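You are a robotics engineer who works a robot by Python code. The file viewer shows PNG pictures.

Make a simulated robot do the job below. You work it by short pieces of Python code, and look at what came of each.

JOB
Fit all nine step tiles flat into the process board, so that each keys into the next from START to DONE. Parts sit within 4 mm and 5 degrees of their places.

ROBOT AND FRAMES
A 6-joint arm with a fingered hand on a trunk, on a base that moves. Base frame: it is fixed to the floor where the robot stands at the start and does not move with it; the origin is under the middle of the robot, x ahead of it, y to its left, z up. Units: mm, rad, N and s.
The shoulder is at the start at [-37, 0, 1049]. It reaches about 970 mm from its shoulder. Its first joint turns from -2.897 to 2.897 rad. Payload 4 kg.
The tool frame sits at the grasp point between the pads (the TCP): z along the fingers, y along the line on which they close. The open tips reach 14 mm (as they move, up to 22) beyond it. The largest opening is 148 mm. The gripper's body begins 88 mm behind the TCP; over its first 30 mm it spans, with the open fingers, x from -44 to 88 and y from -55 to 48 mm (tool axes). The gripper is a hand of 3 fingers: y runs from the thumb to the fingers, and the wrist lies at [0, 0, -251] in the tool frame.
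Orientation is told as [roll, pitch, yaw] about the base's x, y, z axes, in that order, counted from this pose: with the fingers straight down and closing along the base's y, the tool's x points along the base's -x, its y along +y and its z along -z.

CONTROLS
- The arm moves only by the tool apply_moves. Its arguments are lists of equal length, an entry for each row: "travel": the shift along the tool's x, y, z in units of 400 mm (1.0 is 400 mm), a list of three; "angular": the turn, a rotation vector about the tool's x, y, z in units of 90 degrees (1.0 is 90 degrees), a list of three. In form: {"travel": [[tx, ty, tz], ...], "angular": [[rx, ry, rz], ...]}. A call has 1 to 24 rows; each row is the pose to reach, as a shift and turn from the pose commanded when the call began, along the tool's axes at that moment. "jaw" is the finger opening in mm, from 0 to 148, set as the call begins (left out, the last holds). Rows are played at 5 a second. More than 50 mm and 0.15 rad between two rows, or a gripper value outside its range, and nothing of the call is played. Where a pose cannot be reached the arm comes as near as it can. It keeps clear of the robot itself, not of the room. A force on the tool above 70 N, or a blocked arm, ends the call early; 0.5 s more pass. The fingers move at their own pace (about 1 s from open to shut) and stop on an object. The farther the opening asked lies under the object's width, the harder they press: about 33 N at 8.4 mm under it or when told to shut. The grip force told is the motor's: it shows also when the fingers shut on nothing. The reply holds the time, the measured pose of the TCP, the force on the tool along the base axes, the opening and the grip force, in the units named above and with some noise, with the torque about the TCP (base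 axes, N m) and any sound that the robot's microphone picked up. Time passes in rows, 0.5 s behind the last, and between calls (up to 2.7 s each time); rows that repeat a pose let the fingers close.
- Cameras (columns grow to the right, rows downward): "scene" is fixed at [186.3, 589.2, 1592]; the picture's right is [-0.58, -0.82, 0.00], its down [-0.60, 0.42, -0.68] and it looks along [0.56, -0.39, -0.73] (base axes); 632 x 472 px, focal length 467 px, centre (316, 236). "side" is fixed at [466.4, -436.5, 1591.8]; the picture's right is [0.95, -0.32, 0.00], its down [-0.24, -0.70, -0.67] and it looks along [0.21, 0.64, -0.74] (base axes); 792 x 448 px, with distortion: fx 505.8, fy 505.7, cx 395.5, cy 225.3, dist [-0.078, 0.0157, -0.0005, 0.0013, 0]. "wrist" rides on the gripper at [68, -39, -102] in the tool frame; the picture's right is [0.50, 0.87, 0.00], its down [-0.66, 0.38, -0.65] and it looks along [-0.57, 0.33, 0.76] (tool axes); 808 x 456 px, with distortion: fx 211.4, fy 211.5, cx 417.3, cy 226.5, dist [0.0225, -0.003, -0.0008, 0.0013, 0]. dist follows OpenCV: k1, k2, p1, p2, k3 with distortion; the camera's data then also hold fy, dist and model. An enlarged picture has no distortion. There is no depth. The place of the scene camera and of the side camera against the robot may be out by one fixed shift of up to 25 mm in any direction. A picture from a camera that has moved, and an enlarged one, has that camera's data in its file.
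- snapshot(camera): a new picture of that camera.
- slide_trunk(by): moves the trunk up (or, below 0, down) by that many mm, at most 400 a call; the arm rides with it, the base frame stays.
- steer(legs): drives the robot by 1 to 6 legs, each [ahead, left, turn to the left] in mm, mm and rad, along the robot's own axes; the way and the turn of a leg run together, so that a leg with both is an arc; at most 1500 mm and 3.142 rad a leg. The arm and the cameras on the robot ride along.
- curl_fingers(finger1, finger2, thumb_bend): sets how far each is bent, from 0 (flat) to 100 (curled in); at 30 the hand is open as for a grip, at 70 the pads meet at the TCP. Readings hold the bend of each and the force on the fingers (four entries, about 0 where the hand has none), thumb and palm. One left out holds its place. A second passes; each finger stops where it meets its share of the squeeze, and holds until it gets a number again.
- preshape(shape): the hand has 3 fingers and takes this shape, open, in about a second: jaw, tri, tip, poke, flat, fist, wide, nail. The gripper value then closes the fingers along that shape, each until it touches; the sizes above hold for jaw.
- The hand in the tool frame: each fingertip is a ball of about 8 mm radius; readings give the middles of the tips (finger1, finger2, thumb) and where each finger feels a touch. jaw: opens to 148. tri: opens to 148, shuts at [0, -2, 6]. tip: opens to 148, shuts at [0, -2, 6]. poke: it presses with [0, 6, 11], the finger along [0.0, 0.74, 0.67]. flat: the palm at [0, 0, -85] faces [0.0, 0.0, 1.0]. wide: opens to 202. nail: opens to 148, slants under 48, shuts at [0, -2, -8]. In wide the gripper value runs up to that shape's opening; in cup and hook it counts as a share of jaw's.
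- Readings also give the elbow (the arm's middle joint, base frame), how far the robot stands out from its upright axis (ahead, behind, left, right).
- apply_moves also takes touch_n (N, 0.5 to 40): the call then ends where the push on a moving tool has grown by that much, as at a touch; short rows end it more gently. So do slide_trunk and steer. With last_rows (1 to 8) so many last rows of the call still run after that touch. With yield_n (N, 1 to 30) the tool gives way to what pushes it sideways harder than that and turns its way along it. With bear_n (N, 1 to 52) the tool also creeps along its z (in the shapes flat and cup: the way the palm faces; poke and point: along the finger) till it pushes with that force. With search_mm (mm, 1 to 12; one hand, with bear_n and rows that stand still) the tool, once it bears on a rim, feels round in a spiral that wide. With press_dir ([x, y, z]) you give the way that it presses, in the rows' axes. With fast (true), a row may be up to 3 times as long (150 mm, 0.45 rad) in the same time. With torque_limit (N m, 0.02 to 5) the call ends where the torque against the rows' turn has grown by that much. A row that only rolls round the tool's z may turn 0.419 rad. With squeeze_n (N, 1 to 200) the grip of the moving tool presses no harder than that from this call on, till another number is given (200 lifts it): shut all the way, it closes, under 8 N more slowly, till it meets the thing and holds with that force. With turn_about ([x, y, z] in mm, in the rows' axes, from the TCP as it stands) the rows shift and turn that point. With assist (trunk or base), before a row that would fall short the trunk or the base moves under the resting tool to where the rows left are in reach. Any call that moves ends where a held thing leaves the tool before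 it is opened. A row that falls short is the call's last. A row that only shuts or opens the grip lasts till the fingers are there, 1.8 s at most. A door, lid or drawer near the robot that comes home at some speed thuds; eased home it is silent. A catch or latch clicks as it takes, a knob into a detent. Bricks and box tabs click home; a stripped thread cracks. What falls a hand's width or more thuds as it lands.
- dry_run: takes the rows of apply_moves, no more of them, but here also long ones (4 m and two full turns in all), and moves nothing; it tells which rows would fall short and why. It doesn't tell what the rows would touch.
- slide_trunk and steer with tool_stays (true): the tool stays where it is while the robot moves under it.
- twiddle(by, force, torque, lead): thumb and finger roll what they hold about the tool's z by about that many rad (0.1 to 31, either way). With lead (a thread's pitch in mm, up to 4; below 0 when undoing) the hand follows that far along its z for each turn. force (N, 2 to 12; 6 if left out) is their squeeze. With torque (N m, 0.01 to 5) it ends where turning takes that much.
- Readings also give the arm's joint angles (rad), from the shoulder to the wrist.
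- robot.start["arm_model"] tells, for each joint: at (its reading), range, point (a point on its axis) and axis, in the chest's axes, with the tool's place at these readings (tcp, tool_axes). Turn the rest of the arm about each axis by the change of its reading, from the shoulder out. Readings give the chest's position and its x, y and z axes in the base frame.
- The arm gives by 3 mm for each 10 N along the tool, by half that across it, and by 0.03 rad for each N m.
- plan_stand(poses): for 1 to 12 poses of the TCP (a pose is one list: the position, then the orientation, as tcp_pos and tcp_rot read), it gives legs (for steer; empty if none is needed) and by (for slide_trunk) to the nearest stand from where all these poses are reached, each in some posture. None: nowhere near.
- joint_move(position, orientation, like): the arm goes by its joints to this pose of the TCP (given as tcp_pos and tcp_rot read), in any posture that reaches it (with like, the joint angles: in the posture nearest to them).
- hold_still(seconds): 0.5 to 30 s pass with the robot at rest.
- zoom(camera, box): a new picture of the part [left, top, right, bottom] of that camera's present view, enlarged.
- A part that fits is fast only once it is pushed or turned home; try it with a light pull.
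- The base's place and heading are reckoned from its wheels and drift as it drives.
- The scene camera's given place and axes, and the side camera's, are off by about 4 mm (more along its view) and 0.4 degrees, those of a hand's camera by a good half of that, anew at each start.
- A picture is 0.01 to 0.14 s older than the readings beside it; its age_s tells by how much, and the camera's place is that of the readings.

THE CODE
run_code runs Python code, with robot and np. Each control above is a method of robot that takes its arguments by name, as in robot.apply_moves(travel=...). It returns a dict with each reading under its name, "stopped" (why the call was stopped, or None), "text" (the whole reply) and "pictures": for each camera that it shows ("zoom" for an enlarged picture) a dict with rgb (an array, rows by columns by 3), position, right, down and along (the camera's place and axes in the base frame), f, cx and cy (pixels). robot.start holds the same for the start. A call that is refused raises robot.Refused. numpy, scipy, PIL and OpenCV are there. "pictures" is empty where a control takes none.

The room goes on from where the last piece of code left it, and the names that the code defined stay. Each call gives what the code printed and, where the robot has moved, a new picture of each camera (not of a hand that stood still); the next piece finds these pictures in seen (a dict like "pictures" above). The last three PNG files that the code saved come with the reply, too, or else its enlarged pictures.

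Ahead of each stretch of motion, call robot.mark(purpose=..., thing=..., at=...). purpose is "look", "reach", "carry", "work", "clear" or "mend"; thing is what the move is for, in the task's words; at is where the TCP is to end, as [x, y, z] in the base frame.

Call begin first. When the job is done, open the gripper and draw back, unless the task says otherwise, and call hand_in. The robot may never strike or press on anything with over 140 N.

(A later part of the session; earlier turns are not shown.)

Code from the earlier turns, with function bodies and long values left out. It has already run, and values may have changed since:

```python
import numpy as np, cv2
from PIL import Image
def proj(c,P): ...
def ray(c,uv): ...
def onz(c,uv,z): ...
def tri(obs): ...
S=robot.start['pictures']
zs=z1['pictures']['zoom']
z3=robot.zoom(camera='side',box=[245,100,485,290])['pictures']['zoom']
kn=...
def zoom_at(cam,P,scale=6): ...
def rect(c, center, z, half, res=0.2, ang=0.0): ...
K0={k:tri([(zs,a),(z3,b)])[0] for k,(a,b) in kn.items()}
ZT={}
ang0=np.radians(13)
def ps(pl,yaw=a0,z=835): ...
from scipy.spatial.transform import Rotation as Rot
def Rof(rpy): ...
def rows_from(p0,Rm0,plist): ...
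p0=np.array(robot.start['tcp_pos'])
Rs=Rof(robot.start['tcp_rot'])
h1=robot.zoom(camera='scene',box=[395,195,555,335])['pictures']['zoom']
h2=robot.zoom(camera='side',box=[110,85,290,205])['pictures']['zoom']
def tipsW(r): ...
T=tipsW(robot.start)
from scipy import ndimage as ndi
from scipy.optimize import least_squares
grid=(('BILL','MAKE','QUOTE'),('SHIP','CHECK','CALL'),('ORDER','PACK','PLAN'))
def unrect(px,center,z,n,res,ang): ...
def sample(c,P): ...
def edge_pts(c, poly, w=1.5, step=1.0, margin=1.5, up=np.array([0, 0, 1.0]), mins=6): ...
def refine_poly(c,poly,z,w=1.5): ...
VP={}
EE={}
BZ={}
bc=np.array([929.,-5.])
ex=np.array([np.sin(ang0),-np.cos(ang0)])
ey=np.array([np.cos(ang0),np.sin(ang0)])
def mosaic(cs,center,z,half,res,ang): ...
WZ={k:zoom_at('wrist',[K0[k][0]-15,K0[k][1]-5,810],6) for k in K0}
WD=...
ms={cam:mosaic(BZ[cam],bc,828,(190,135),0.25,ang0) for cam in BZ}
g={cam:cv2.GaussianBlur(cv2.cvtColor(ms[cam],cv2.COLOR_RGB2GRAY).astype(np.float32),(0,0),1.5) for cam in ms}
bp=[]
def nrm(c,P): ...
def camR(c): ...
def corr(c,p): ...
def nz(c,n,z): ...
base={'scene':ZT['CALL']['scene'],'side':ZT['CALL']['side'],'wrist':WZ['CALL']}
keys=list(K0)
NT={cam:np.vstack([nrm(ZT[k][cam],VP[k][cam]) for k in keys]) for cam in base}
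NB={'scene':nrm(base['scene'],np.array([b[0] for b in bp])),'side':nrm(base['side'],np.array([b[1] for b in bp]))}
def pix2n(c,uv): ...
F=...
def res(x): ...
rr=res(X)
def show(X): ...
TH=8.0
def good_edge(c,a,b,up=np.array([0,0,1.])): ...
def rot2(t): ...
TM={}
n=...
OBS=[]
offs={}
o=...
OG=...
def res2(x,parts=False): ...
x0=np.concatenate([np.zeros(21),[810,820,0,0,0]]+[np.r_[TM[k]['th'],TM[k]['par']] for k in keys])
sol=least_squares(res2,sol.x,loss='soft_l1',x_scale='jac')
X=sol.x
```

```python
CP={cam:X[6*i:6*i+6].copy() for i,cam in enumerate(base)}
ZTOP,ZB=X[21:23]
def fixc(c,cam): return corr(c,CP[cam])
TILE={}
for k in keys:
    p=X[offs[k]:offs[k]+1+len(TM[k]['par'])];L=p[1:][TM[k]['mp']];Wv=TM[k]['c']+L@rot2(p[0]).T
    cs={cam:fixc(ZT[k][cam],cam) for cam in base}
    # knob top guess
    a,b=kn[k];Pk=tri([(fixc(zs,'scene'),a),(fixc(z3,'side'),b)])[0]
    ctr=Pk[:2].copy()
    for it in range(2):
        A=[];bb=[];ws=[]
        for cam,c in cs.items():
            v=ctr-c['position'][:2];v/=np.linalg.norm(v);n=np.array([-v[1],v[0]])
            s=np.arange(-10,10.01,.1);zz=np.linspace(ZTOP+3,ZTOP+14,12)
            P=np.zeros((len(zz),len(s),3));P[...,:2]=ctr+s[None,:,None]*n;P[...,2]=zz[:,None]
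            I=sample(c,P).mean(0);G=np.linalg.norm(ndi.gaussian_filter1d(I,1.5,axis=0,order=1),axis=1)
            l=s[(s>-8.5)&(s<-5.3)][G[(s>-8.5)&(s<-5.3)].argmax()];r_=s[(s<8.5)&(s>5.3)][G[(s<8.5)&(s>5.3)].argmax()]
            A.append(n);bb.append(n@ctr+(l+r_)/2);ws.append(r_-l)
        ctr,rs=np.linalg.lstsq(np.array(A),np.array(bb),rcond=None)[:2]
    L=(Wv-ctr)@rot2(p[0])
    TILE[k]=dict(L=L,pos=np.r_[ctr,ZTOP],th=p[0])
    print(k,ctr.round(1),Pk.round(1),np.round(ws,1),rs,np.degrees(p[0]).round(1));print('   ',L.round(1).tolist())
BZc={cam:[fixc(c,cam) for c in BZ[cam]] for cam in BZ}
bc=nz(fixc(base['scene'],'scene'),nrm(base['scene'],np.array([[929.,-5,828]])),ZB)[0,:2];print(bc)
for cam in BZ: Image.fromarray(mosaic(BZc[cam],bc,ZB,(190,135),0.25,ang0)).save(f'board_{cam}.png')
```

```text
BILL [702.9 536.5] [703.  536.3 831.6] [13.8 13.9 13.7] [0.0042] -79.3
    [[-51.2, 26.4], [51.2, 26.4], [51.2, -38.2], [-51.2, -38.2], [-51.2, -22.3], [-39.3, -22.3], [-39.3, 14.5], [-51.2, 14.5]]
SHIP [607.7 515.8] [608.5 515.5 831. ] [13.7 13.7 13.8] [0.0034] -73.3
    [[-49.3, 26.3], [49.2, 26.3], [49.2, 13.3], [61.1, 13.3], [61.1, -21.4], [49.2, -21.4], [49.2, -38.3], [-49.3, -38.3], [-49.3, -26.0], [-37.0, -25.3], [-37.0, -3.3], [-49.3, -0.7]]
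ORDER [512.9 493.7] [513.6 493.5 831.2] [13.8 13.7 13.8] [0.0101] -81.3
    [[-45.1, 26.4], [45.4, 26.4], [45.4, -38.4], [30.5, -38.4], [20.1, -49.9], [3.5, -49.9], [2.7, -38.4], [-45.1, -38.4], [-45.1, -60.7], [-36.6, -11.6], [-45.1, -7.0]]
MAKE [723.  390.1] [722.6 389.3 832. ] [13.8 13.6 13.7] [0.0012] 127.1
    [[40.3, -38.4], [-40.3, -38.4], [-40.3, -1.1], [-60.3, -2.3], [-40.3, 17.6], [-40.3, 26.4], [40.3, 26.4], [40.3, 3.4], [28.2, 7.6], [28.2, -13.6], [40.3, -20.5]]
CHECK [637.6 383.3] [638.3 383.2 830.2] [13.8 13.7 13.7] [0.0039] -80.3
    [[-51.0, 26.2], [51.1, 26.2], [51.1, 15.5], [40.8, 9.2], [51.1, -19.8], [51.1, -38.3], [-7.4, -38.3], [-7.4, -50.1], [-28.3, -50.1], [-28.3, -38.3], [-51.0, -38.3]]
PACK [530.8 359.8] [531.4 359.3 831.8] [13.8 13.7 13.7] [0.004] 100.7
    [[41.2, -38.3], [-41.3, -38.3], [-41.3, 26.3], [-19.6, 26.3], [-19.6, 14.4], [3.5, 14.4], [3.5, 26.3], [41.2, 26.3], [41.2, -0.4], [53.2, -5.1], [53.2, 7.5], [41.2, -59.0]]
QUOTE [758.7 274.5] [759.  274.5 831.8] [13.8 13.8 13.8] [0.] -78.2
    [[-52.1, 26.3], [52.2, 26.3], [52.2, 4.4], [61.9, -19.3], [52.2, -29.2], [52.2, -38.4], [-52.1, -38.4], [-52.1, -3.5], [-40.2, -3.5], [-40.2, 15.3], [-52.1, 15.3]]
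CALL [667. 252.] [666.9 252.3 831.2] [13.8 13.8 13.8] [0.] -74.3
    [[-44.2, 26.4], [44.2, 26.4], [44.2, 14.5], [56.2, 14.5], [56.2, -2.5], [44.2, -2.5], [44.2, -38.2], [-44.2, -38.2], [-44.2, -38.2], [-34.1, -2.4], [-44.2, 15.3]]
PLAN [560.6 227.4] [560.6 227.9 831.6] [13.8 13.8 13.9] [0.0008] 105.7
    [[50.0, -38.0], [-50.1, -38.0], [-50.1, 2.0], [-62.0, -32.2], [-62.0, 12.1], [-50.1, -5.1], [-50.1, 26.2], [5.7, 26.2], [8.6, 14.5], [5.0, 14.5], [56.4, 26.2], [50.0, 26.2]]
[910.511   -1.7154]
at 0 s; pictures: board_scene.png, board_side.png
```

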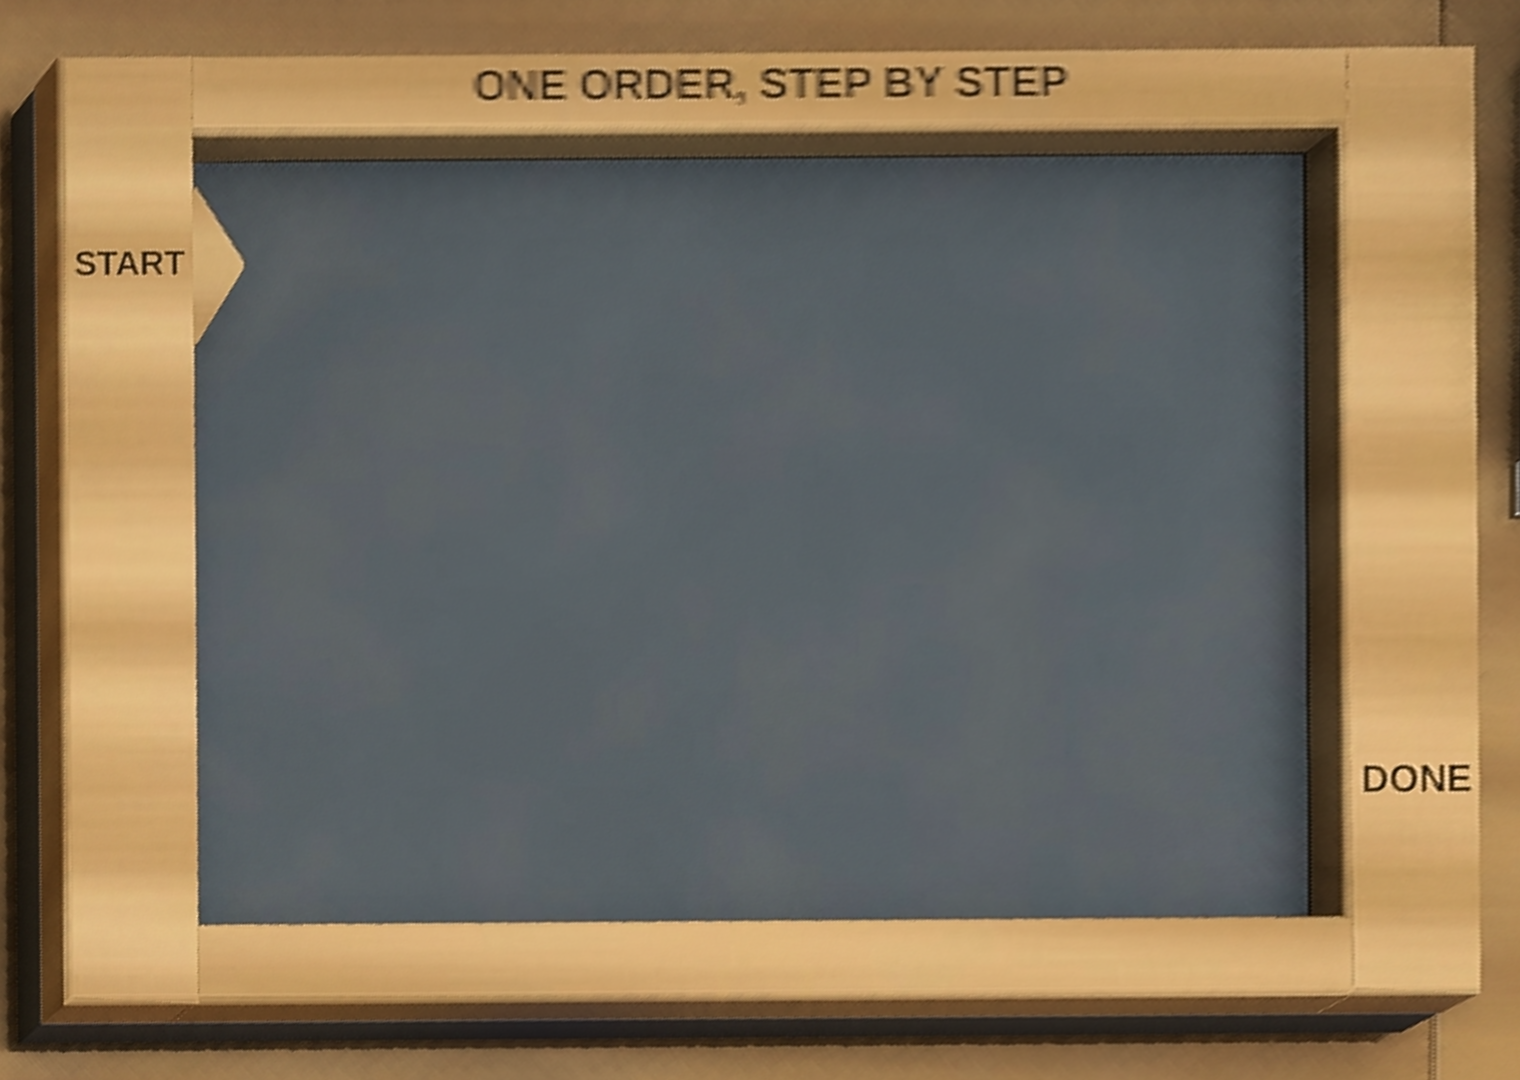

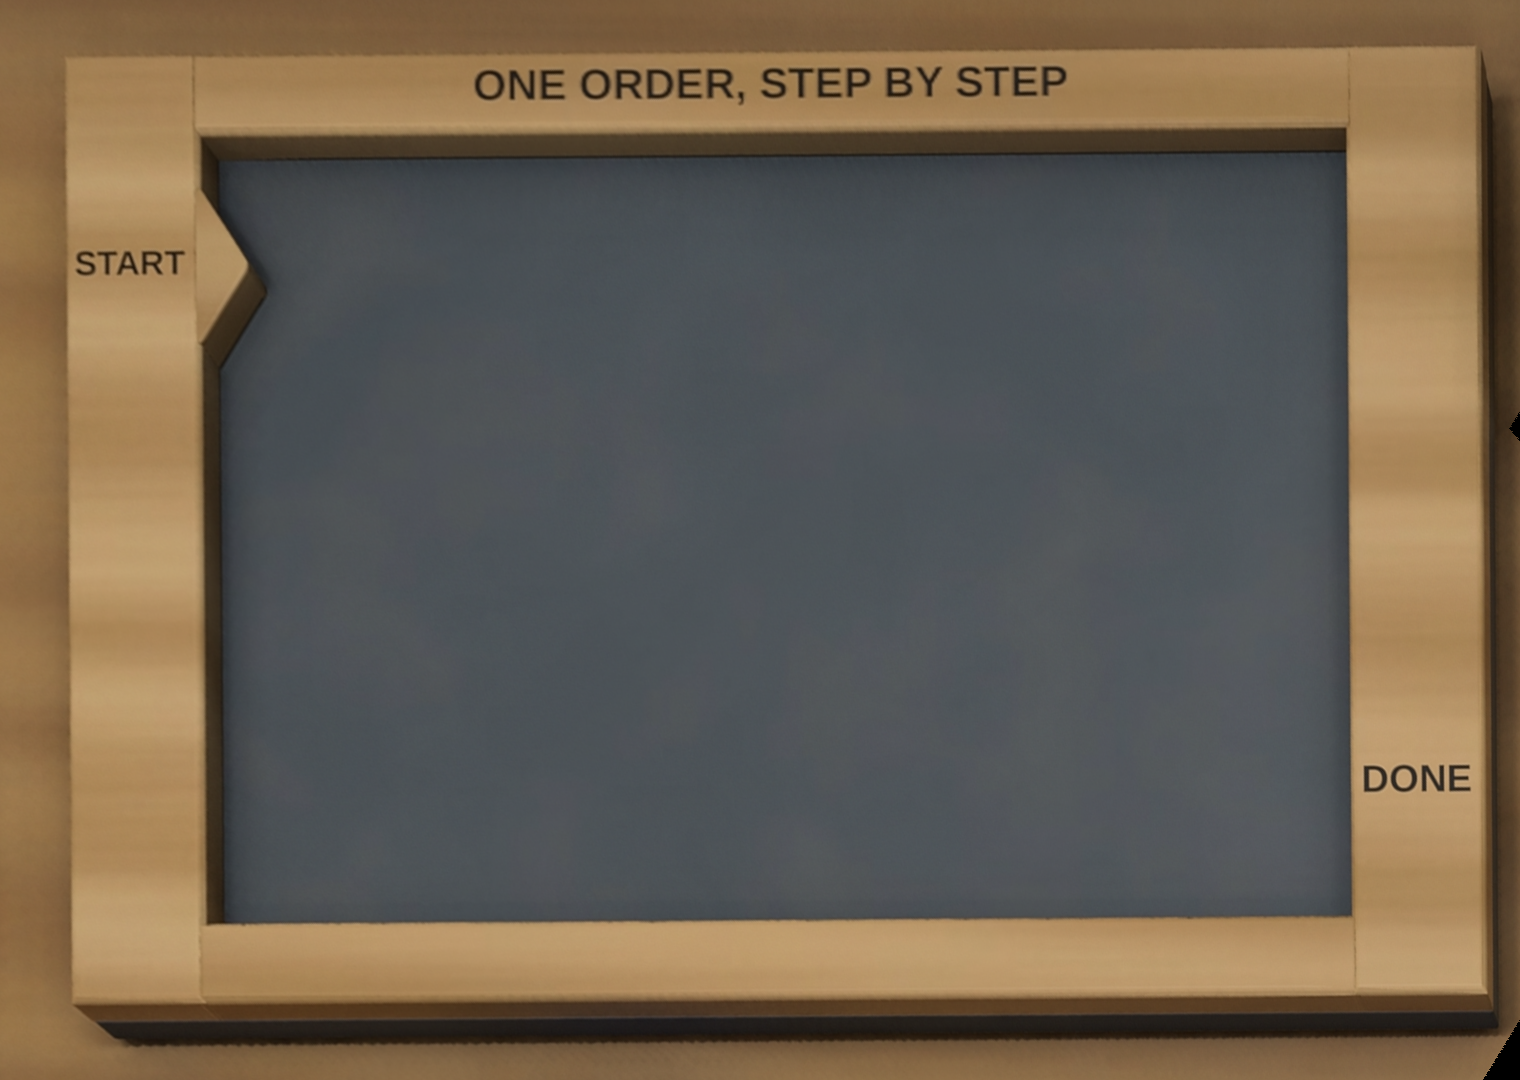

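```python
q1=fixc(robot.zoom(camera='scene',box=[380,280,632,472])['pictures']['zoom'],'scene')
q2=fixc(robot.zoom(camera='side',box=[60,270,440,448])['pictures']['zoom'],'side')
q3=fixc(robot.zoom(camera='scene',box=[250,200,520,472])['pictures']['zoom'],'scene')
def brt(c,g=0.7): return (255*(c['rgb']/255.)**g).astype(np.uint8)
for nm,c in (('q1',q1),('q2',q2),('q3',q3)):
    Image.fromarray(brt(c)).resize((int(c['rgb'].shape[1]*1.6),int(c['rgb'].shape[0]*1.6)),Image.BICUBIC).save(nm+'.png')
for x in (704,708,712,716):
    tr,an=rows_from(p0,Rs,[([500,0,900],Rof([0,0,0])),([x,0,835],Rof([0,0,0]))])
    r=robot.dry_run(travel=tr,angular=an);print(x,r['text'].split('\n')[0][:200])
```

```text
704 would fall short: row 2 (row 2: the arm is stretched; short by 19.0 mm and 0.0 rad; the last pose is in reach with the trunk moved by 100.0 mm; with assist the robot looks for a place from which the r
708 would fall short: row 2 (row 2: the arm is stretched; short by 23.0 mm and 0.0 rad; no clear posture reaches the last pose from here; it does with the base 100.0 mm ahead and 0.0 to the left; it does 
712 would fall short: row 2 (row 2: the arm is stretched; short by 27.0 mm and 0.0 rad; no clear posture reaches the last pose from here; it does with the base 100.0 mm ahead and 0.0 to the left; it does 
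716 would fall short: row 2 (row 2: the arm is stretched; short by 32.0 mm and 0.0 rad; no clear posture reaches the last pose from here; it does with the base 100.0 mm ahead and 0.0 to the left; it does
at 0 s; pictures: scene, wrist, side, q1.png, q2.png, q3.png
```

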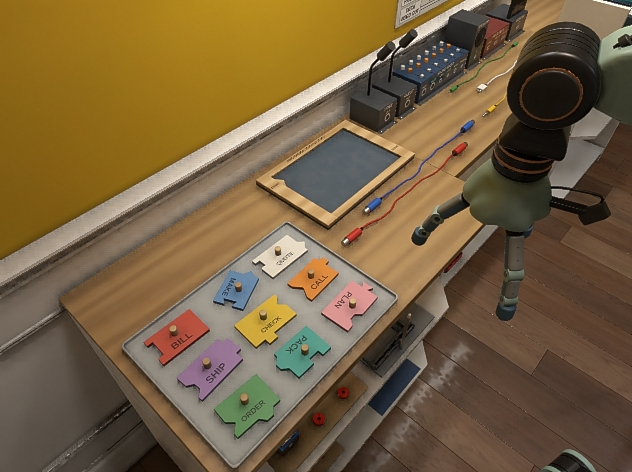

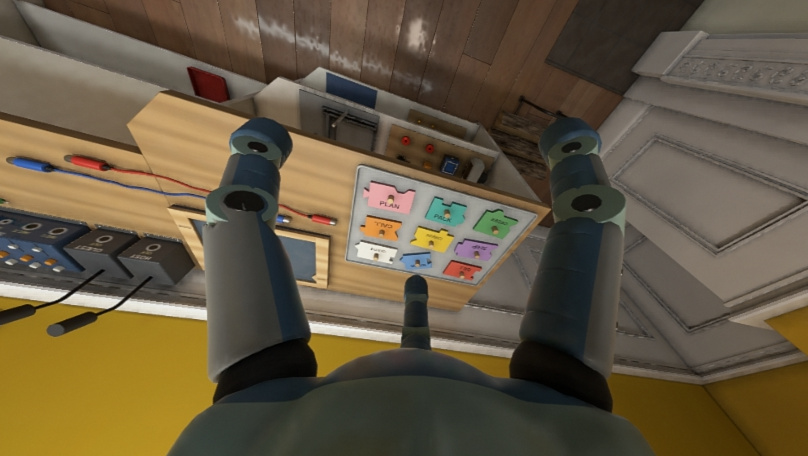

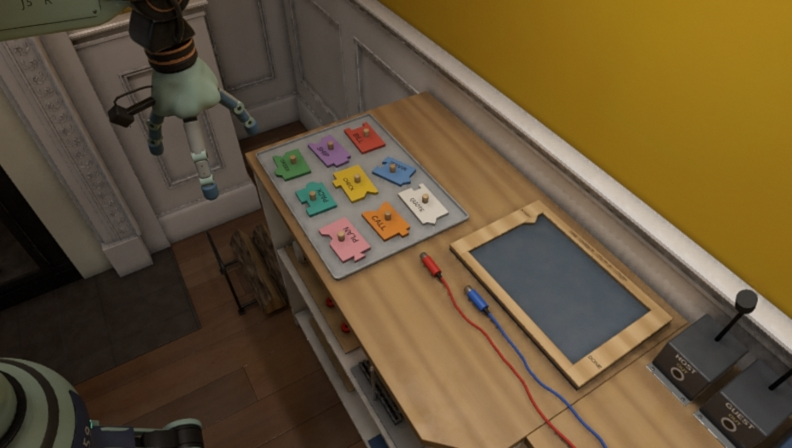

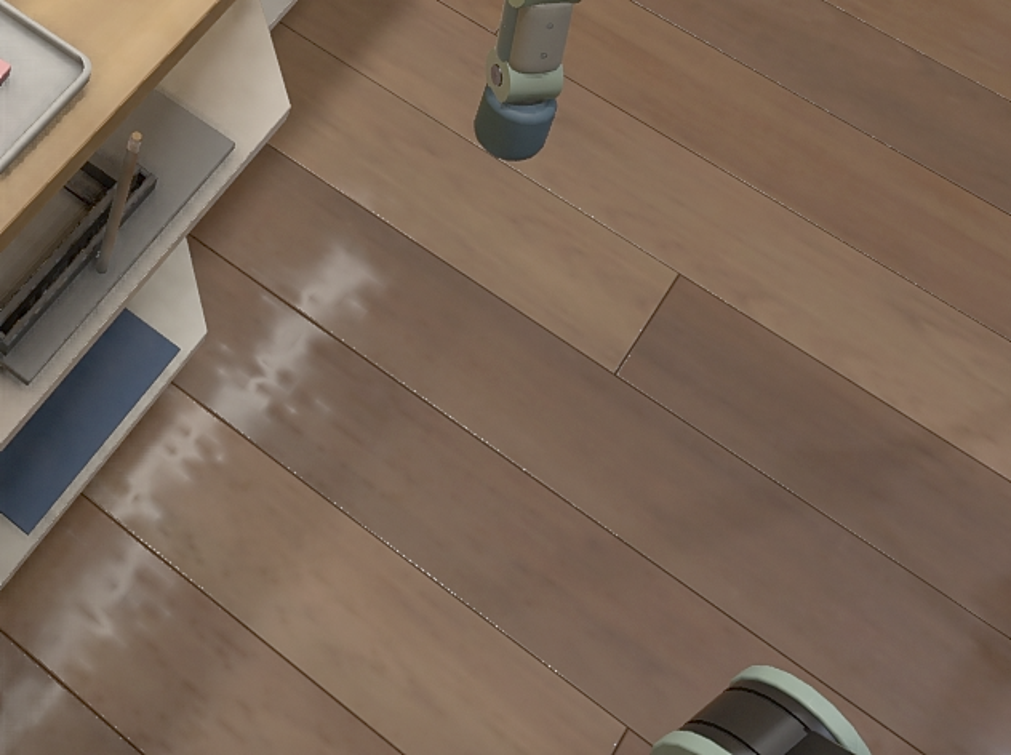

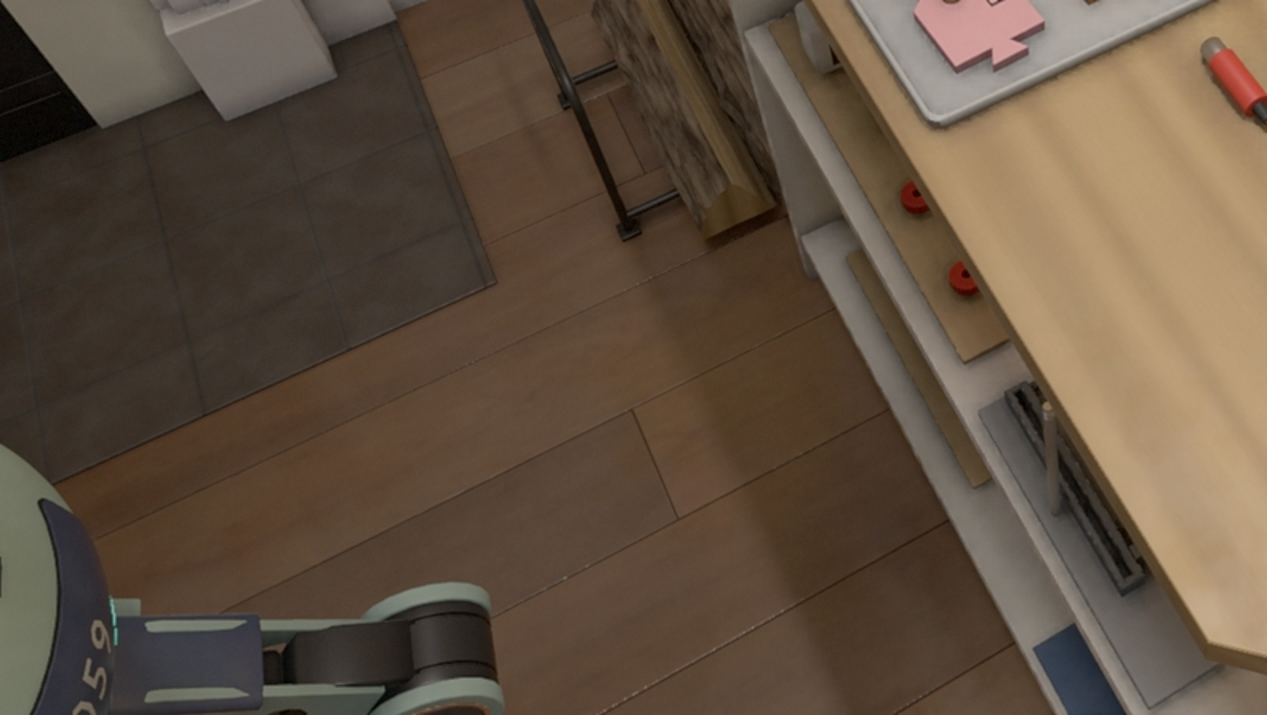

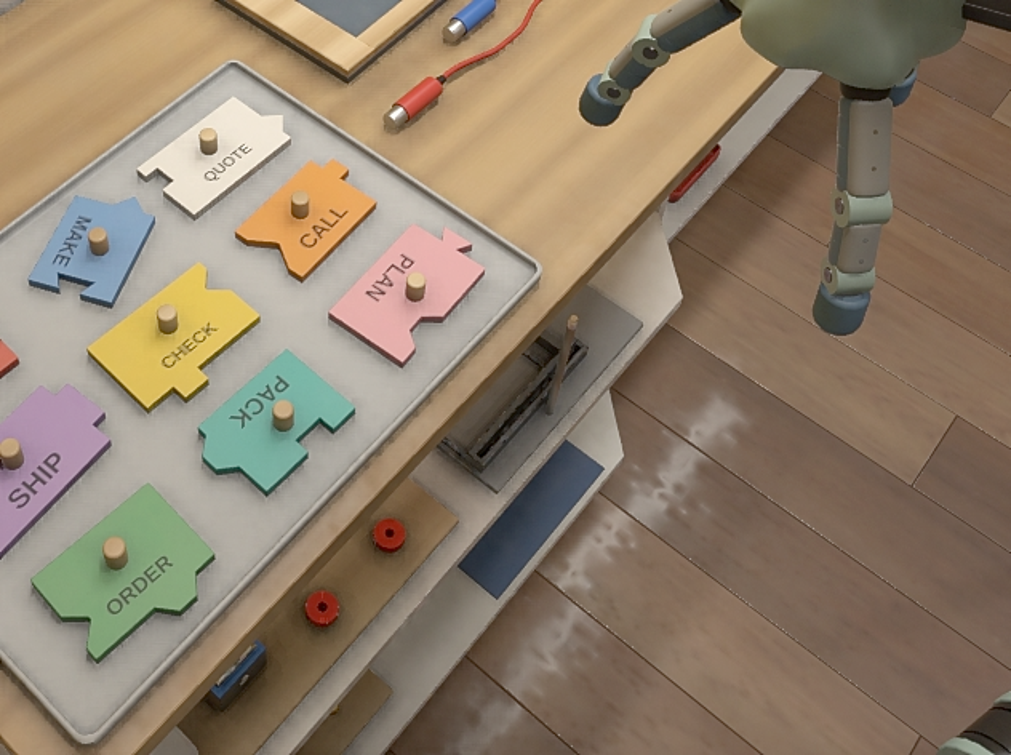

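```python
def u16(p): return np.array(p)/1.6
# shelf corners seen in both
print('mat corner',tri([(q3,u16((457,521))),(q2,u16((967,361)))]))
print('grey mat near',tri([(q3,u16((642,325))),(q2,u16((1148,706)))]))
print('grey mat left',tri([(q3,u16((497,491))),(q2,u16((980,411)))]))
print('low mat',tri([(q3,u16((391,690))),(q2,u16((975,486)))]))
print('blue mat',tri([(q3,u16((499,598))),(q2,u16((1034,650)))]))
def line3(c1,a,b,c2,p,q):
    n1=np.cross(*ray(c1,[a,b]));n2=np.cross(*ray(c2,[p,q]));d=np.cross(n1,n2);d/=np.linalg.norm(d)
    P=np.linalg.solve(np.array([n1,n2,[0,1,0]]),[n1@c1['position'],n2@c2['position'],0]);return P.round(0),d.round(3)
print('table edge',line3(q3,u16((150,700)),u16((770,68)),q2,u16((822,2)),u16((1208,641))))
print('shelf1',line3(q3,u16((265,750)),u16((682,297)),q2,u16((745,35)),u16((1125,714))))
print('shelf2',line3(q3,u16((375,750)),u16((622,455)),q2,u16((803,238)),u16((1048,700))))
print('knee',tri([(q1,u16((760,668))),(q2,u16((490,690)))]))
Sc=fixc(S['scene'],'scene');Sd=fixc(S['side'],'side')
for z in (0,100,200,300):
    print(z,onz(Sc,[(480,472),(540,472),(632,472)],z)[:,:2].round(0).tolist(),onz(Sd,[(95,420),(150,418),(205,448),(260,448)],z)[:,:2].round(0).tolist())
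```

```text
mat corner (array([528.9941, 176.9966, 446.9002]), [array([-0.4, -0.4]), array([-0.5,  0.4])])
grey mat near (array([ 580.0004, -109.4039,  452.0923]), [array([0.2, 0.1]), array([ 0.3, -0.2])])
grey mat left (array([527.7953, 130.374 , 453.1587]), [array([-0.2, -0.1]), array([-0.2,  0.2])])
low mat (array([526.8599, 234.1143, 102.0806]), [array([0.1, 0.1]), array([ 0.2, -0.1])])
blue mat (array([537.2512,  70.5561,  99.1779]), [array([-0.1, -0.1]), array([-0.2,  0.1])])
table edge (array([526.,   0., 852.]), array([-0.217,  0.975,  0.055]))
shelf1 (array([521.,   0., 573.]), array([-0.245,  0.927,  0.284]))
shelf2 (array([526.,   0., 237.]), array([-0.216,  0.974,  0.063]))
knee (array([171.1788, -17.7165, 581.04  ]), [array([-30.7, -19. ]), array([-27.1,  12.6])])
0 [[249.0, -97.0], [141.0, -251.0], [-26.0, -488.0]] [[-284.0, 434.0], [-108.0, 388.0], [57.0, 238.0], [221.0, 187.0]]
100 [[244.0, -54.0], [143.0, -198.0], [-13.0, -420.0]] [[-237.0, 379.0], [-72.0, 336.0], [82.0, 195.0], [236.0, 148.0]]
200 [[240.0, -11.0], [145.0, -145.0], [-0.0, -352.0]] [[-191.0, 324.0], [-37.0, 284.0], [107.0, 153.0], [250.0, 108.0]]
300 [[235.0, 33.0], [147.0, -92.0], [13.0, -284.0]] [[-144.0, 269.0], [-1.0, 231.0], [132.0, 110.0], [265.0, 69.0]]
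at 0 s; pictures: none, as the robot has not moved
```

```python
ZTAB=804
for nm,c,pts,z in [('table sc',q3,[(150,700),(770,68)],ZTAB),('table sd',q2,[(822,2),(1208,641)],ZTAB),('sh1 sc',q3,[(265,750),(682,297)],445),('sh1 sd',q2,[(745,35),(1125,714)],445),('sh2 sc',q3,[(375,750),(622,455)],95),('sh2 sd',q2,[(803,238),(1048,700)],95)]:
    P=onz(c,u16(pts),z)[:,:2];d=P[1]-P[0];a=np.arctan2(d[0],-d[1]);n=np.array([np.cos(a),np.sin(a)]);print(nm,P.round(0).tolist(),np.degrees(a).round(2),(P@np.array([np.cos(.218),np.sin(.218)])).round(0))
# pocket lines in the board mosaics
def findline(cam,z,kind,pos,rng,w=2.5):
    m=mosaic(BZc[cam],bc,z,(190,135),0.25,ang0).astype(np.float32)
    if kind=='v': m=m.transpose(1,0,2)
    pts=[]
    for t in range(rng[0],rng[1],20):
        p=int(pos[0]+(pos[1]-pos[0])*(t-rng[0])/(rng[1]-rng[0]));W=int(w*4)+4
        pr=m[p-W:p+W+1,t-8:t+9].mean(1);f=pr[:,2]-pr[:,0]
        G=np.abs(ndi.gaussian_filter1d(f,1.5,order=1));k=3+G[3:-3].argmax();o=.5*(G[k-1]-G[k+1])/(G[k-1]-2*G[k]+G[k+1])
        pts.append((t,p-W+k+o))
    pts=np.array(pts);return np.polyfit(pts[:,0]-(770 if kind=='h' else 526),pts[:,1],1)
for a in [('scene',ZB,'h',(923,916),(230,1300)),('side',ZB,'h',(923,916),(230,1300)),('scene',ZB,'v',(196,199),(380,900)),('side',ZB,'v',(1347,1352),(170,900)),
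          ('scene',ZB,'h',(161,154),(260,1280)),('side',ZB,'h',(159,152),(260,1280)),('scene',ZB,'v',(1304,1309),(170,900)),('side',ZB,'v',(221,225),(400,900))]:
    print(a,findline(*a))
for cam in ('scene','side'):
    c=BZc[cam][0];d=np.r_[bc,ZB]-c['position'];print(cam,'slope u,v',(d[:2]@ex)/-d[2],(d[:2]@ey)/-d[2],-d[2])
```

```text
table sc [[435.0, 517.0], [573.0, -160.0]] 11.58 [536. 525.]
table sd [[482.0, 258.0], [577.0, -193.0]] 11.86 [527. 522.]
sh1 sc [[467.0, 428.0], [584.0, -173.0]] 10.94 [549. 532.]
sh1 sd [[420.0, 562.0], [564.0, -107.0]] 12.13 [532. 528.]
sh2 sc [[490.0, 284.0], [586.0, -173.0]] 11.89 [540. 535.]
sh2 sd [[422.0, 566.0], [537.0, 27.0]] 12.06 [535. 531.]
('scene', np.float64(823.0009031405567), 'h', (923, 916), (230, 1300)) [ -0.0074 919.9389]
('side', np.float64(823.0009031405567), 'h', (923, 916), (230, 1300)) [ -0.0069 919.6529]
('scene', np.float64(823.0009031405567), 'v', (196, 199), (380, 900)) [  0.0072 195.1829]
('side', np.float64(823.0009031405567), 'v', (1347, 1352), (170, 900)) [   0.0069 1348.7715]
('scene', np.float64(823.0009031405567), 'h', (161, 154), (260, 1280)) [ -0.0077 156.8313]
('side', np.float64(823.0009031405567), 'h', (159, 152), (260, 1280)) [ -0.0076 155.0032]
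('scene', np.float64(823.0009031405567), 'v', (1304, 1309), (170, 900)) [   0.0068 1306.7134]
('side', np.float64(823.0009031405567), 'v', (221, 225), (400, 900)) [  0.0079 220.3955]
scene slope u,v 0.977993979982217 0.7728569736442048 754.8020684430577
side slope u,v -0.42471973896982695 0.7127710265347398 762.4973488390793
at 0 s; pictures: none, as the robot has not moved
```

```python
AB=ang0+0.0072
PC=unrect([(773.2,521.0)],bc,ZB,(1520,1080),.25,ang0)[0]
EU=np.array([np.sin(AB),-np.cos(AB),0]);EV=np.array([np.cos(AB),np.sin(AB),0])
ZFLOOR=814.3
UV={'CALL':(-98.35,71.5),'QUOTE':(-1.05,71.5),'ORDER':(97.3,71.5),'PLAN':(92.4,5.95),'MAKE':(1.0,5.95),'CHECK':(-91.4,5.95),'PACK':(-101.35,-59.6),'SHIP':(-9.95,-59.6),'BILL':(91.4,-59.6)}
GOAL={k:PC+u*EU+v*EV+[0,0,ZFLOOR+8-ZB] for k,(u,v) in UV.items()}
THB=AB-np.pi/2
for k in GOAL: print(k,GOAL[k].round(1))
def leg(cur,tgt):
    th=tgt[2]-cur[2];d=rot2(cur[2]).T@(np.array(tgt[:2])-cur[:2])
    V=np.eye(2) if abs(th)<1e-4 else np.array([[np.sin(th),-(1-np.cos(th))],[1-np.cos(th),np.sin(th)]])/th
    return [*np.linalg.solve(V,d).tolist(),float(th)]
AT=np.radians(11.9);nT=np.array([np.cos(AT),np.sin(AT)]);tT=np.array([-np.sin(AT),np.cos(AT)])
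robot.mark(purpose='reach',thing='CALL tile',at=[*TILE['CALL']['pos'][:2].round().tolist(),835])
r=robot.slide_trunk(by=115,tool_stays=True);print(r['text'])
st=223*nT-80*tT
r=robot.steer(legs=[leg(np.array(r['robot x, y, heading']),[*st,AT])]);print(r['text'])
```

```text
CALL [962.5 108.2 822.3]
QUOTE [985.1  13.6 822.3]
ORDER [1007.9  -82.1  822.3]
PLAN [943.  -92.5 822.3]
MAKE [921.8  -3.6 822.3]
CHECK [900.4  86.3 822.3]
PACK [834.3  80.7 822.3]
SHIP [855.5  -8.2 822.3]
BILL [ 879.  -106.7  822.3]
t: 2.4
tcp_pos: [371.4, 186.6, 1118.4]
tcp_rot: [0.0, 0.001, 0.001]
wrist_force: [0.0, 0.2, 0.3]
torque: [-0.02, 0.0, 0.04]
opening: 147.9
grip_force: 0.0
shape: jaw
bend: [30.0, 30.0, 30.0]
finger forces: [0.0, 0.1, 0.0, 0.0, 0.0, 0.0]
fingertips: [[70.7, 41.0, 6.0], [-71.7, 41.4, 5.8], [-0.3, -82.4, 5.6]]
joint angles: [-0.475, 0.136, 0.0, 1.953, -0.038, 0.991, -1.075]
elbow: [101.1, 38.4, 1527.1]
trunk travel left (down, up): [-315.0, 2.0]
robot x, y, heading: [-0.2, 0.3, 0.003]
stands out: [454.0, 260.0, 331.0, 260.0]
chest position: [-34.5, -0.3, 1169.8]
chest axes: [[0.9975, 0.0, -0.0707], [0.0, 1.0, 0.0], [0.0707, 0.0, 0.9975]]
t: 4.5
tcp_pos: [561.4, 222.2, 1119.6]
tcp_rot: [-0.001, -0.001, 0.203]
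wrist_force: [-0.2, -0.6, 0.4]
torque: [0.0, 0.01, 0.0]
opening: 147.9
grip_force: 0.0
shape: jaw
bend: [30.0, 30.0, 30.0]
finger forces: [0.0, 0.0, 0.0, 0.0, 0.1, 0.0]
fingertips: [[70.7, 41.0, 6.0], [-71.7, 41.4, 5.8], [-0.3, -82.4, 5.6]]
joint angles: [-0.475, 0.134, 0.0, 1.951, -0.038, 0.993, -1.075]
elbow: [320.6, 25.0, 1526.5]
trunk travel left (down, up): [-315.0, 2.0]
robot x, y, heading: [233.2, -33.6, 0.203]
stands out: [454.0, 260.0, 330.0, 260.0]
chest position: [199.7, -42.6, 1170.5]
chest axes: [[0.9772, 0.2001, -0.0711], [-0.2006, 0.9797, 0.0001], [0.0696, 0.0141, 0.9975]]
at 5 s; pictures: scene, wrist, side
```

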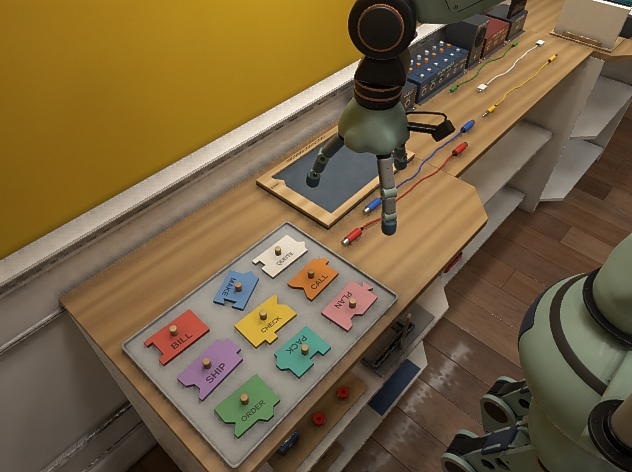

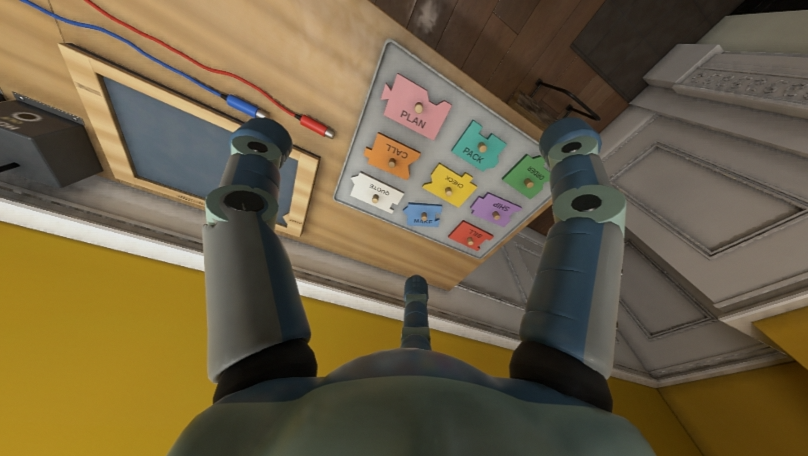

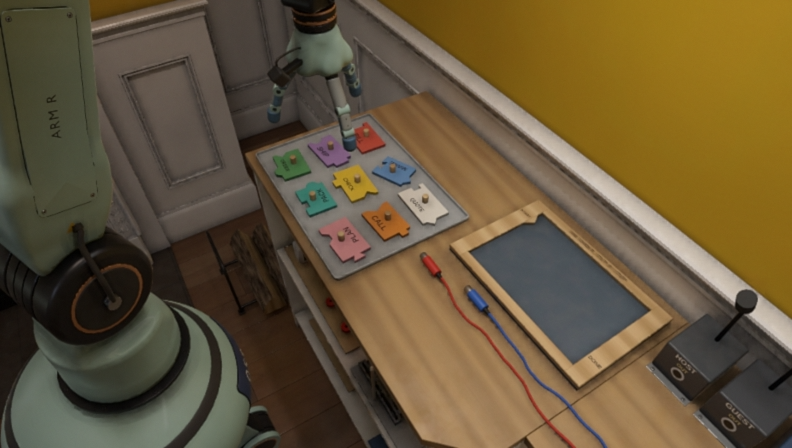

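```python
q1=fixc(robot.zoom(camera='scene',box=[400,300,632,472])['pictures']['zoom'],'scene')
q2=fixc(robot.zoom(camera='side',box=[130,300,390,448])['pictures']['zoom'],'side')
rb=np.array(r['robot x, y, heading'])
for nm,c in (('q1',q1),('q2',q2)):
    im=cv2.resize(brt(c),None,fx=1.8,fy=1.8,interpolation=cv2.INTER_CUBIC)
    for z,col in ((0,(255,255,0)),):
        for a in (0,100,200,260):
            P=np.array([[*(rb[:2]+rot2(rb[2])@[a,l]),z] for l in (-260,0,260)]);uv=(proj(c,P)*1.8).astype(np.int32)
            cv2.polylines(im,[uv],False,col,1);cv2.putText(im,str(a),tuple(uv[1].tolist()),0,0.5,col)
    Image.fromarray(im).save(nm+'.png')
```

```text
at 5 s; pictures: q1.png, q2.png
```

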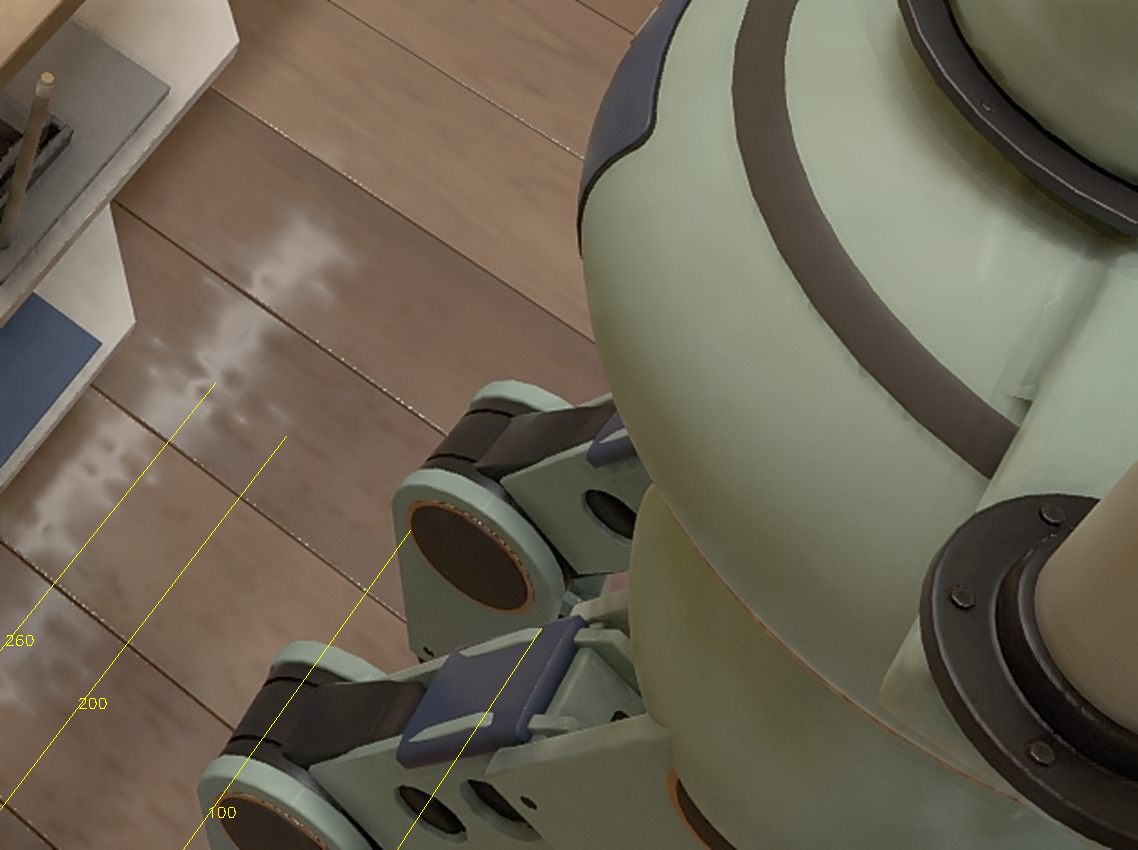

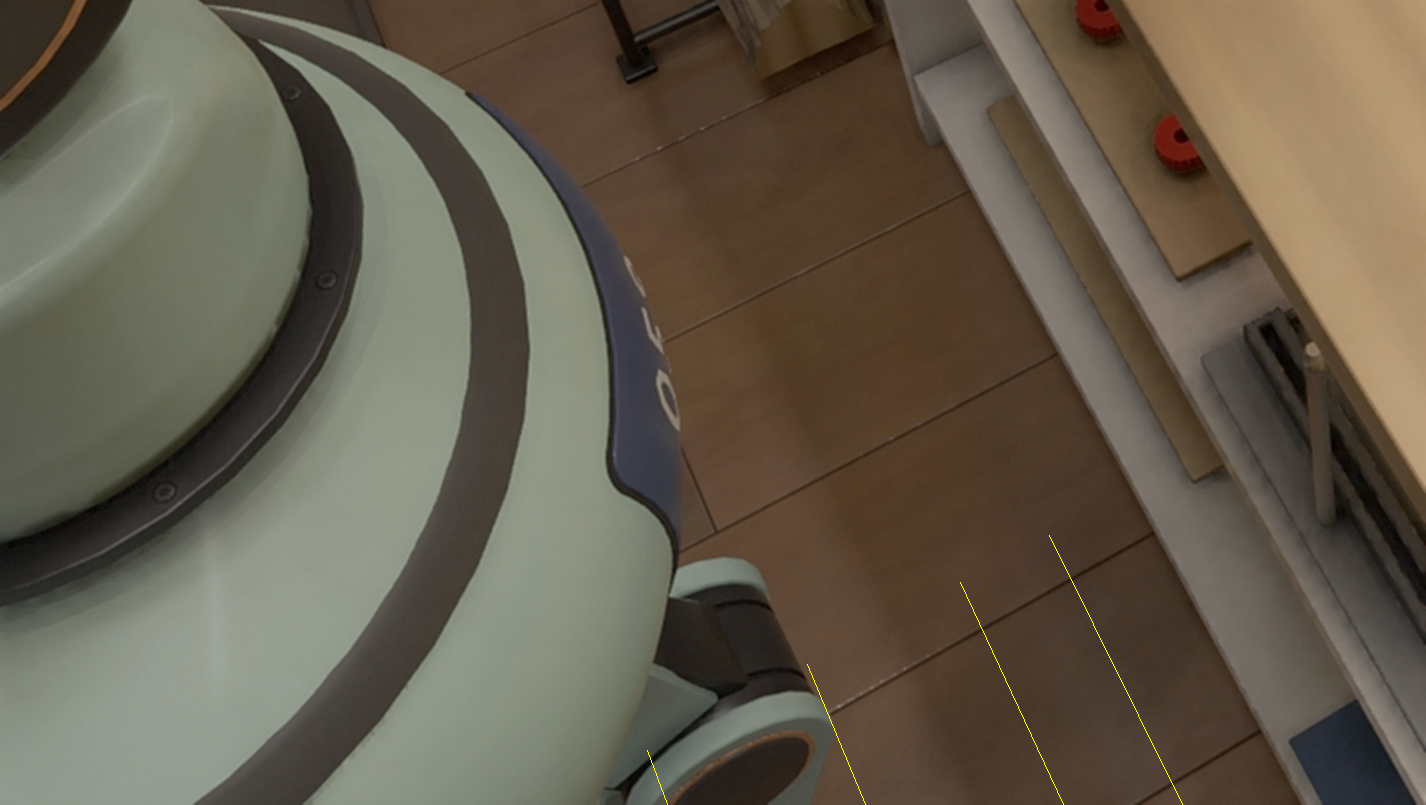

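```python
for k in keys:
    t=TILE[k];Ls=[]
    for cam in base:
        Q=nz(fixc(base[cam],cam),nrm(base[cam],VP[k][cam]),ZTOP)[:,:2];Ls.append((Q-t['pos'][:2])@rot2(t['th']))
    Lm=np.median(Ls,0);mp=TM[k]['mp'];L=t['L'].copy()
    for j in np.unique(mp):
        if (mp==j).sum()==1: L[mp==j]=Lm[mp==j]
    t['L']=L;print(k,L.round(1).tolist())
def Rz(a): return Rot.from_rotvec([0,0,a]).as_matrix()
for k in keys: TILE[k]['R']=Rz(TILE[k]['th'])
def tpoly(k,pos=None,Rm=None):
    t=TILE[k];pos=t['pos'] if pos is None else pos;Rm=t['R'] if Rm is None else Rm
    return pos+np.c_[t['L'],np.zeros(len(t['L']))]@Rm.T
COL={}
for k in keys:
    COL[k]={}
    for cam in base:
        c=fixc(ZT[k][cam],cam);P=TILE[k]['pos']+np.array([[[u,v,0] for u in(-24,24)] for v in (-33,-34)])@TILE[k]['R'].T
        COL[k][cam]=np.median(sample(c,P).reshape(-1,3),0)
def colok(col,ref,tol=0.10):
    a=(col+8)/np.linalg.norm(col+8);b=(ref+8)/np.linalg.norm(ref+8);g=np.linalg.norm(col)/np.linalg.norm(ref)
    return np.linalg.norm(a-b)<tol and 0.62<g<1.5
def tile_edges(c,cam,k,pos,Rm,w):
    poly=tpoly(k,pos,Rm);up=Rm[:,2];n=len(poly)
    ok=[good_edge(c,poly[i],poly[(i+1)%n],up) for i in range(n)]
    E=[e for e in edge_pts(c,poly,w=w,step=1.5,up=up,mins=8) if ok[e[0]] and colok(e[5],COL[k][cam])]
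    if not E: return np.zeros(0,int),np.zeros((0,3))
    return np.array([e[0] for e in E]),pix2n(c,[e[2] for e in E])
def eres(c,k,pos,Rm,ii,nn):
    L=TILE[k]['L'];D=np.roll(L,-1,0)-L;D/=np.linalg.norm(D,axis=1,keepdims=True);N=np.c_[-D[:,1],D[:,0]]
    d=(nn[:,:1]*c['right']+nn[:,1:]*c['down']+c['along'])@Rm;o=(c['position']-pos)@Rm
    Q=(o+d*(-o[2]/d[:,2:3]))[:,:2]
    return ((Q-L[ii])*N[ii]).sum(1)
def locate_cam(cs,ks,p0=np.zeros(6),ws=(5,2.5,1.2,0.8),prior=(0.02,10)):
    # cs: zooms of one wrist view (same pose); ks: the tiles at rest
    p=p0.copy();c0=cs[0]
    def same(c,p):
        d=dict(c)
        for a in('position','right','down','along'): d[a]=c0[a]
        if '_f' not in c: c['_f']=c['rgb'].astype(np.float32)
        d['_f']=c['_f'];return corr(d,p)
    for w in ws:
        ob=[]
        for c,k in zip(cs,ks):
            ii,nn=tile_edges(same(c,p),'wrist',k,TILE[k]['pos'],TILE[k]['R'],w)
            if len(ii):ob.append((k,ii,nn))
        def f(x):
            c=corr(c0,x);return np.concatenate([eres(c,k,TILE[k]['pos'],TILE[k]['R'],ii,nn)/0.15 for k,ii,nn in ob]+[(x[:3]-p0[:3])/prior[0],(x[3:]-p0[3:])/prior[1]])
        s=least_squares(f,p,loss='cauchy',f_scale=max(1,w*1.5),x_scale=[.002]*3+[1]*3);p=s.x
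    e=s.fun[:-6]*.15
    return p,len(e),np.median(np.abs(e))
def zoomc(cam,c,P,size=None,scale=None):
    # enlarged picture round the points P as camera c (uncorrected picture data) sees them
    uv=proj(c,np.atleast_2d(P));H,W=c['rgb'].shape[:2];lo,hi=uv.min(0),uv.max(0);m=(lo+hi)/2
    sc=scale or min(6,W/(hi[0]-lo[0]+1e-6)/1.12,H/(hi[1]-lo[1]+1e-6)/1.12);sc=max(sc,1.01);w,h=W/sc,H/sc
    l=int(round(np.clip(m[0]-w/2,0,W-w)));t=int(round(np.clip(m[1]-h/2,0,H-h)))
    return robot.zoom(camera=cam,box=[l,t,min(W,l+int(np.ceil(w))),min(H,t+int(np.ceil(h)))])['pictures']['zoom']
def overlay(c,polys,fn=None,sc=1):
    im=np.ascontiguousarray(c['rgb']).copy()
    if sc!=1: im=cv2.resize(im,None,fx=sc,fy=sc,interpolation=cv2.INTER_CUBIC)
    for P in polys: cv2.polylines(im,[((proj(c,P)*sc-.5)*16).astype(np.int32)],True,(0,255,0),1,cv2.LINE_AA,4)
    if fn: Image.fromarray(im).save(fn)
    return im
HE=[]
HE.append(dict(tcp=np.array(robot.start['tcp_pos']),rot=np.array(robot.start['tcp_rot']),cam=fixc(base['wrist'],'wrist'),stand=0))
wv=seen['wrist'];ks=['PLAN','PACK','CALL','CHECK','QUOTE','SHIP','BILL']
cs=[zoomc('wrist',wv,tpoly(k)) for k in ks]
p,n,e=locate_cam(cs,ks,CP['wrist']);print(p,n,e)
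overlay(corr(cs[2],p),[tpoly(k) for k in keys],'ov.png')
print([c['position'] for c in cs[:3]])
```

```text
BILL [[-51.2, 26.4], [51.2, 26.4], [51.2, -38.2], [-51.2, -38.2], [-51.2, -22.3], [-39.3, -22.3], [-39.3, 14.5], [-51.2, 14.5]]
SHIP [[-49.3, 26.3], [49.2, 26.3], [49.2, 13.3], [61.1, 13.3], [61.1, -21.4], [49.2, -21.4], [49.2, -38.3], [-49.3, -38.3], [-49.3, -29.7], [-37.0, -21.2], [-37.0, -6.2], [-49.3, 2.7]]
ORDER [[-45.1, 26.4], [45.4, 26.4], [45.4, -38.4], [29.8, -38.4], [20.9, -49.9], [7.7, -49.9], [-1.7, -38.4], [-45.1, -38.4], [-45.1, -29.0], [-32.1, -16.8], [-45.1, -4.6]]
MAKE [[40.3, -38.4], [-40.3, -38.4], [-40.3, -7.8], [-53.0, 5.0], [-40.3, 17.8], [-40.3, 26.4], [40.3, 26.4], [40.3, 1.8], [28.2, 9.3], [28.2, -20.6], [40.3, -13.8]]
CHECK [[-51.0, 26.2], [51.1, 26.2], [51.1, 18.5], [38.2, 4.9], [51.1, -8.1], [51.1, -38.3], [-7.4, -38.3], [-7.4, -50.1], [-28.3, -50.1], [-28.3, -38.3], [-51.0, -38.3]]
PACK [[41.2, -38.3], [-41.3, -38.3], [-41.3, 26.3], [-19.6, 26.3], [-19.6, 14.4], [3.5, 14.4], [3.5, 26.3], [41.2, 26.3], [41.2, 1.9], [53.2, -7.4], [53.2, -20.6], [41.2, -29.6]]
QUOTE [[-52.1, 26.3], [52.2, 26.3], [52.2, -5.3], [64.7, -16.8], [52.2, -28.9], [52.2, -38.4], [-52.1, -38.4], [-52.1, -3.5], [-40.2, -3.5], [-40.2, 15.3], [-52.1, 15.3]]
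CALL [[-44.2, 26.4], [44.2, 26.4], [44.2, 14.5], [56.2, 14.5], [56.2, -2.5], [44.2, -2.5], [44.2, -38.2], [-44.2, -38.2], [-44.2, -25.5], [-31.3, -5.9], [-44.2, 13.9]]
PLAN [[50.0, -38.0], [-50.1, -38.0], [-50.1, -11.7], [-62.0, -18.5], [-62.0, 7.0], [-50.1, 0.3], [-50.1, 26.2], [2.6, 26.2], [11.8, 14.5], [26.2, 14.5], [34.8, 26.2], [50.0, 26.2]]
[-0.0039  0.0004 -0.0005 -1.1428  1.5404  0.4349] 1386 0.07174028761049563
[array([ 501. ,  170.3, 1221.7]), array([ 501. ,  170.3, 1221.7]), array([ 501. ,  170.3, 1221.7])]
at 5 s; pictures: ov.png
```

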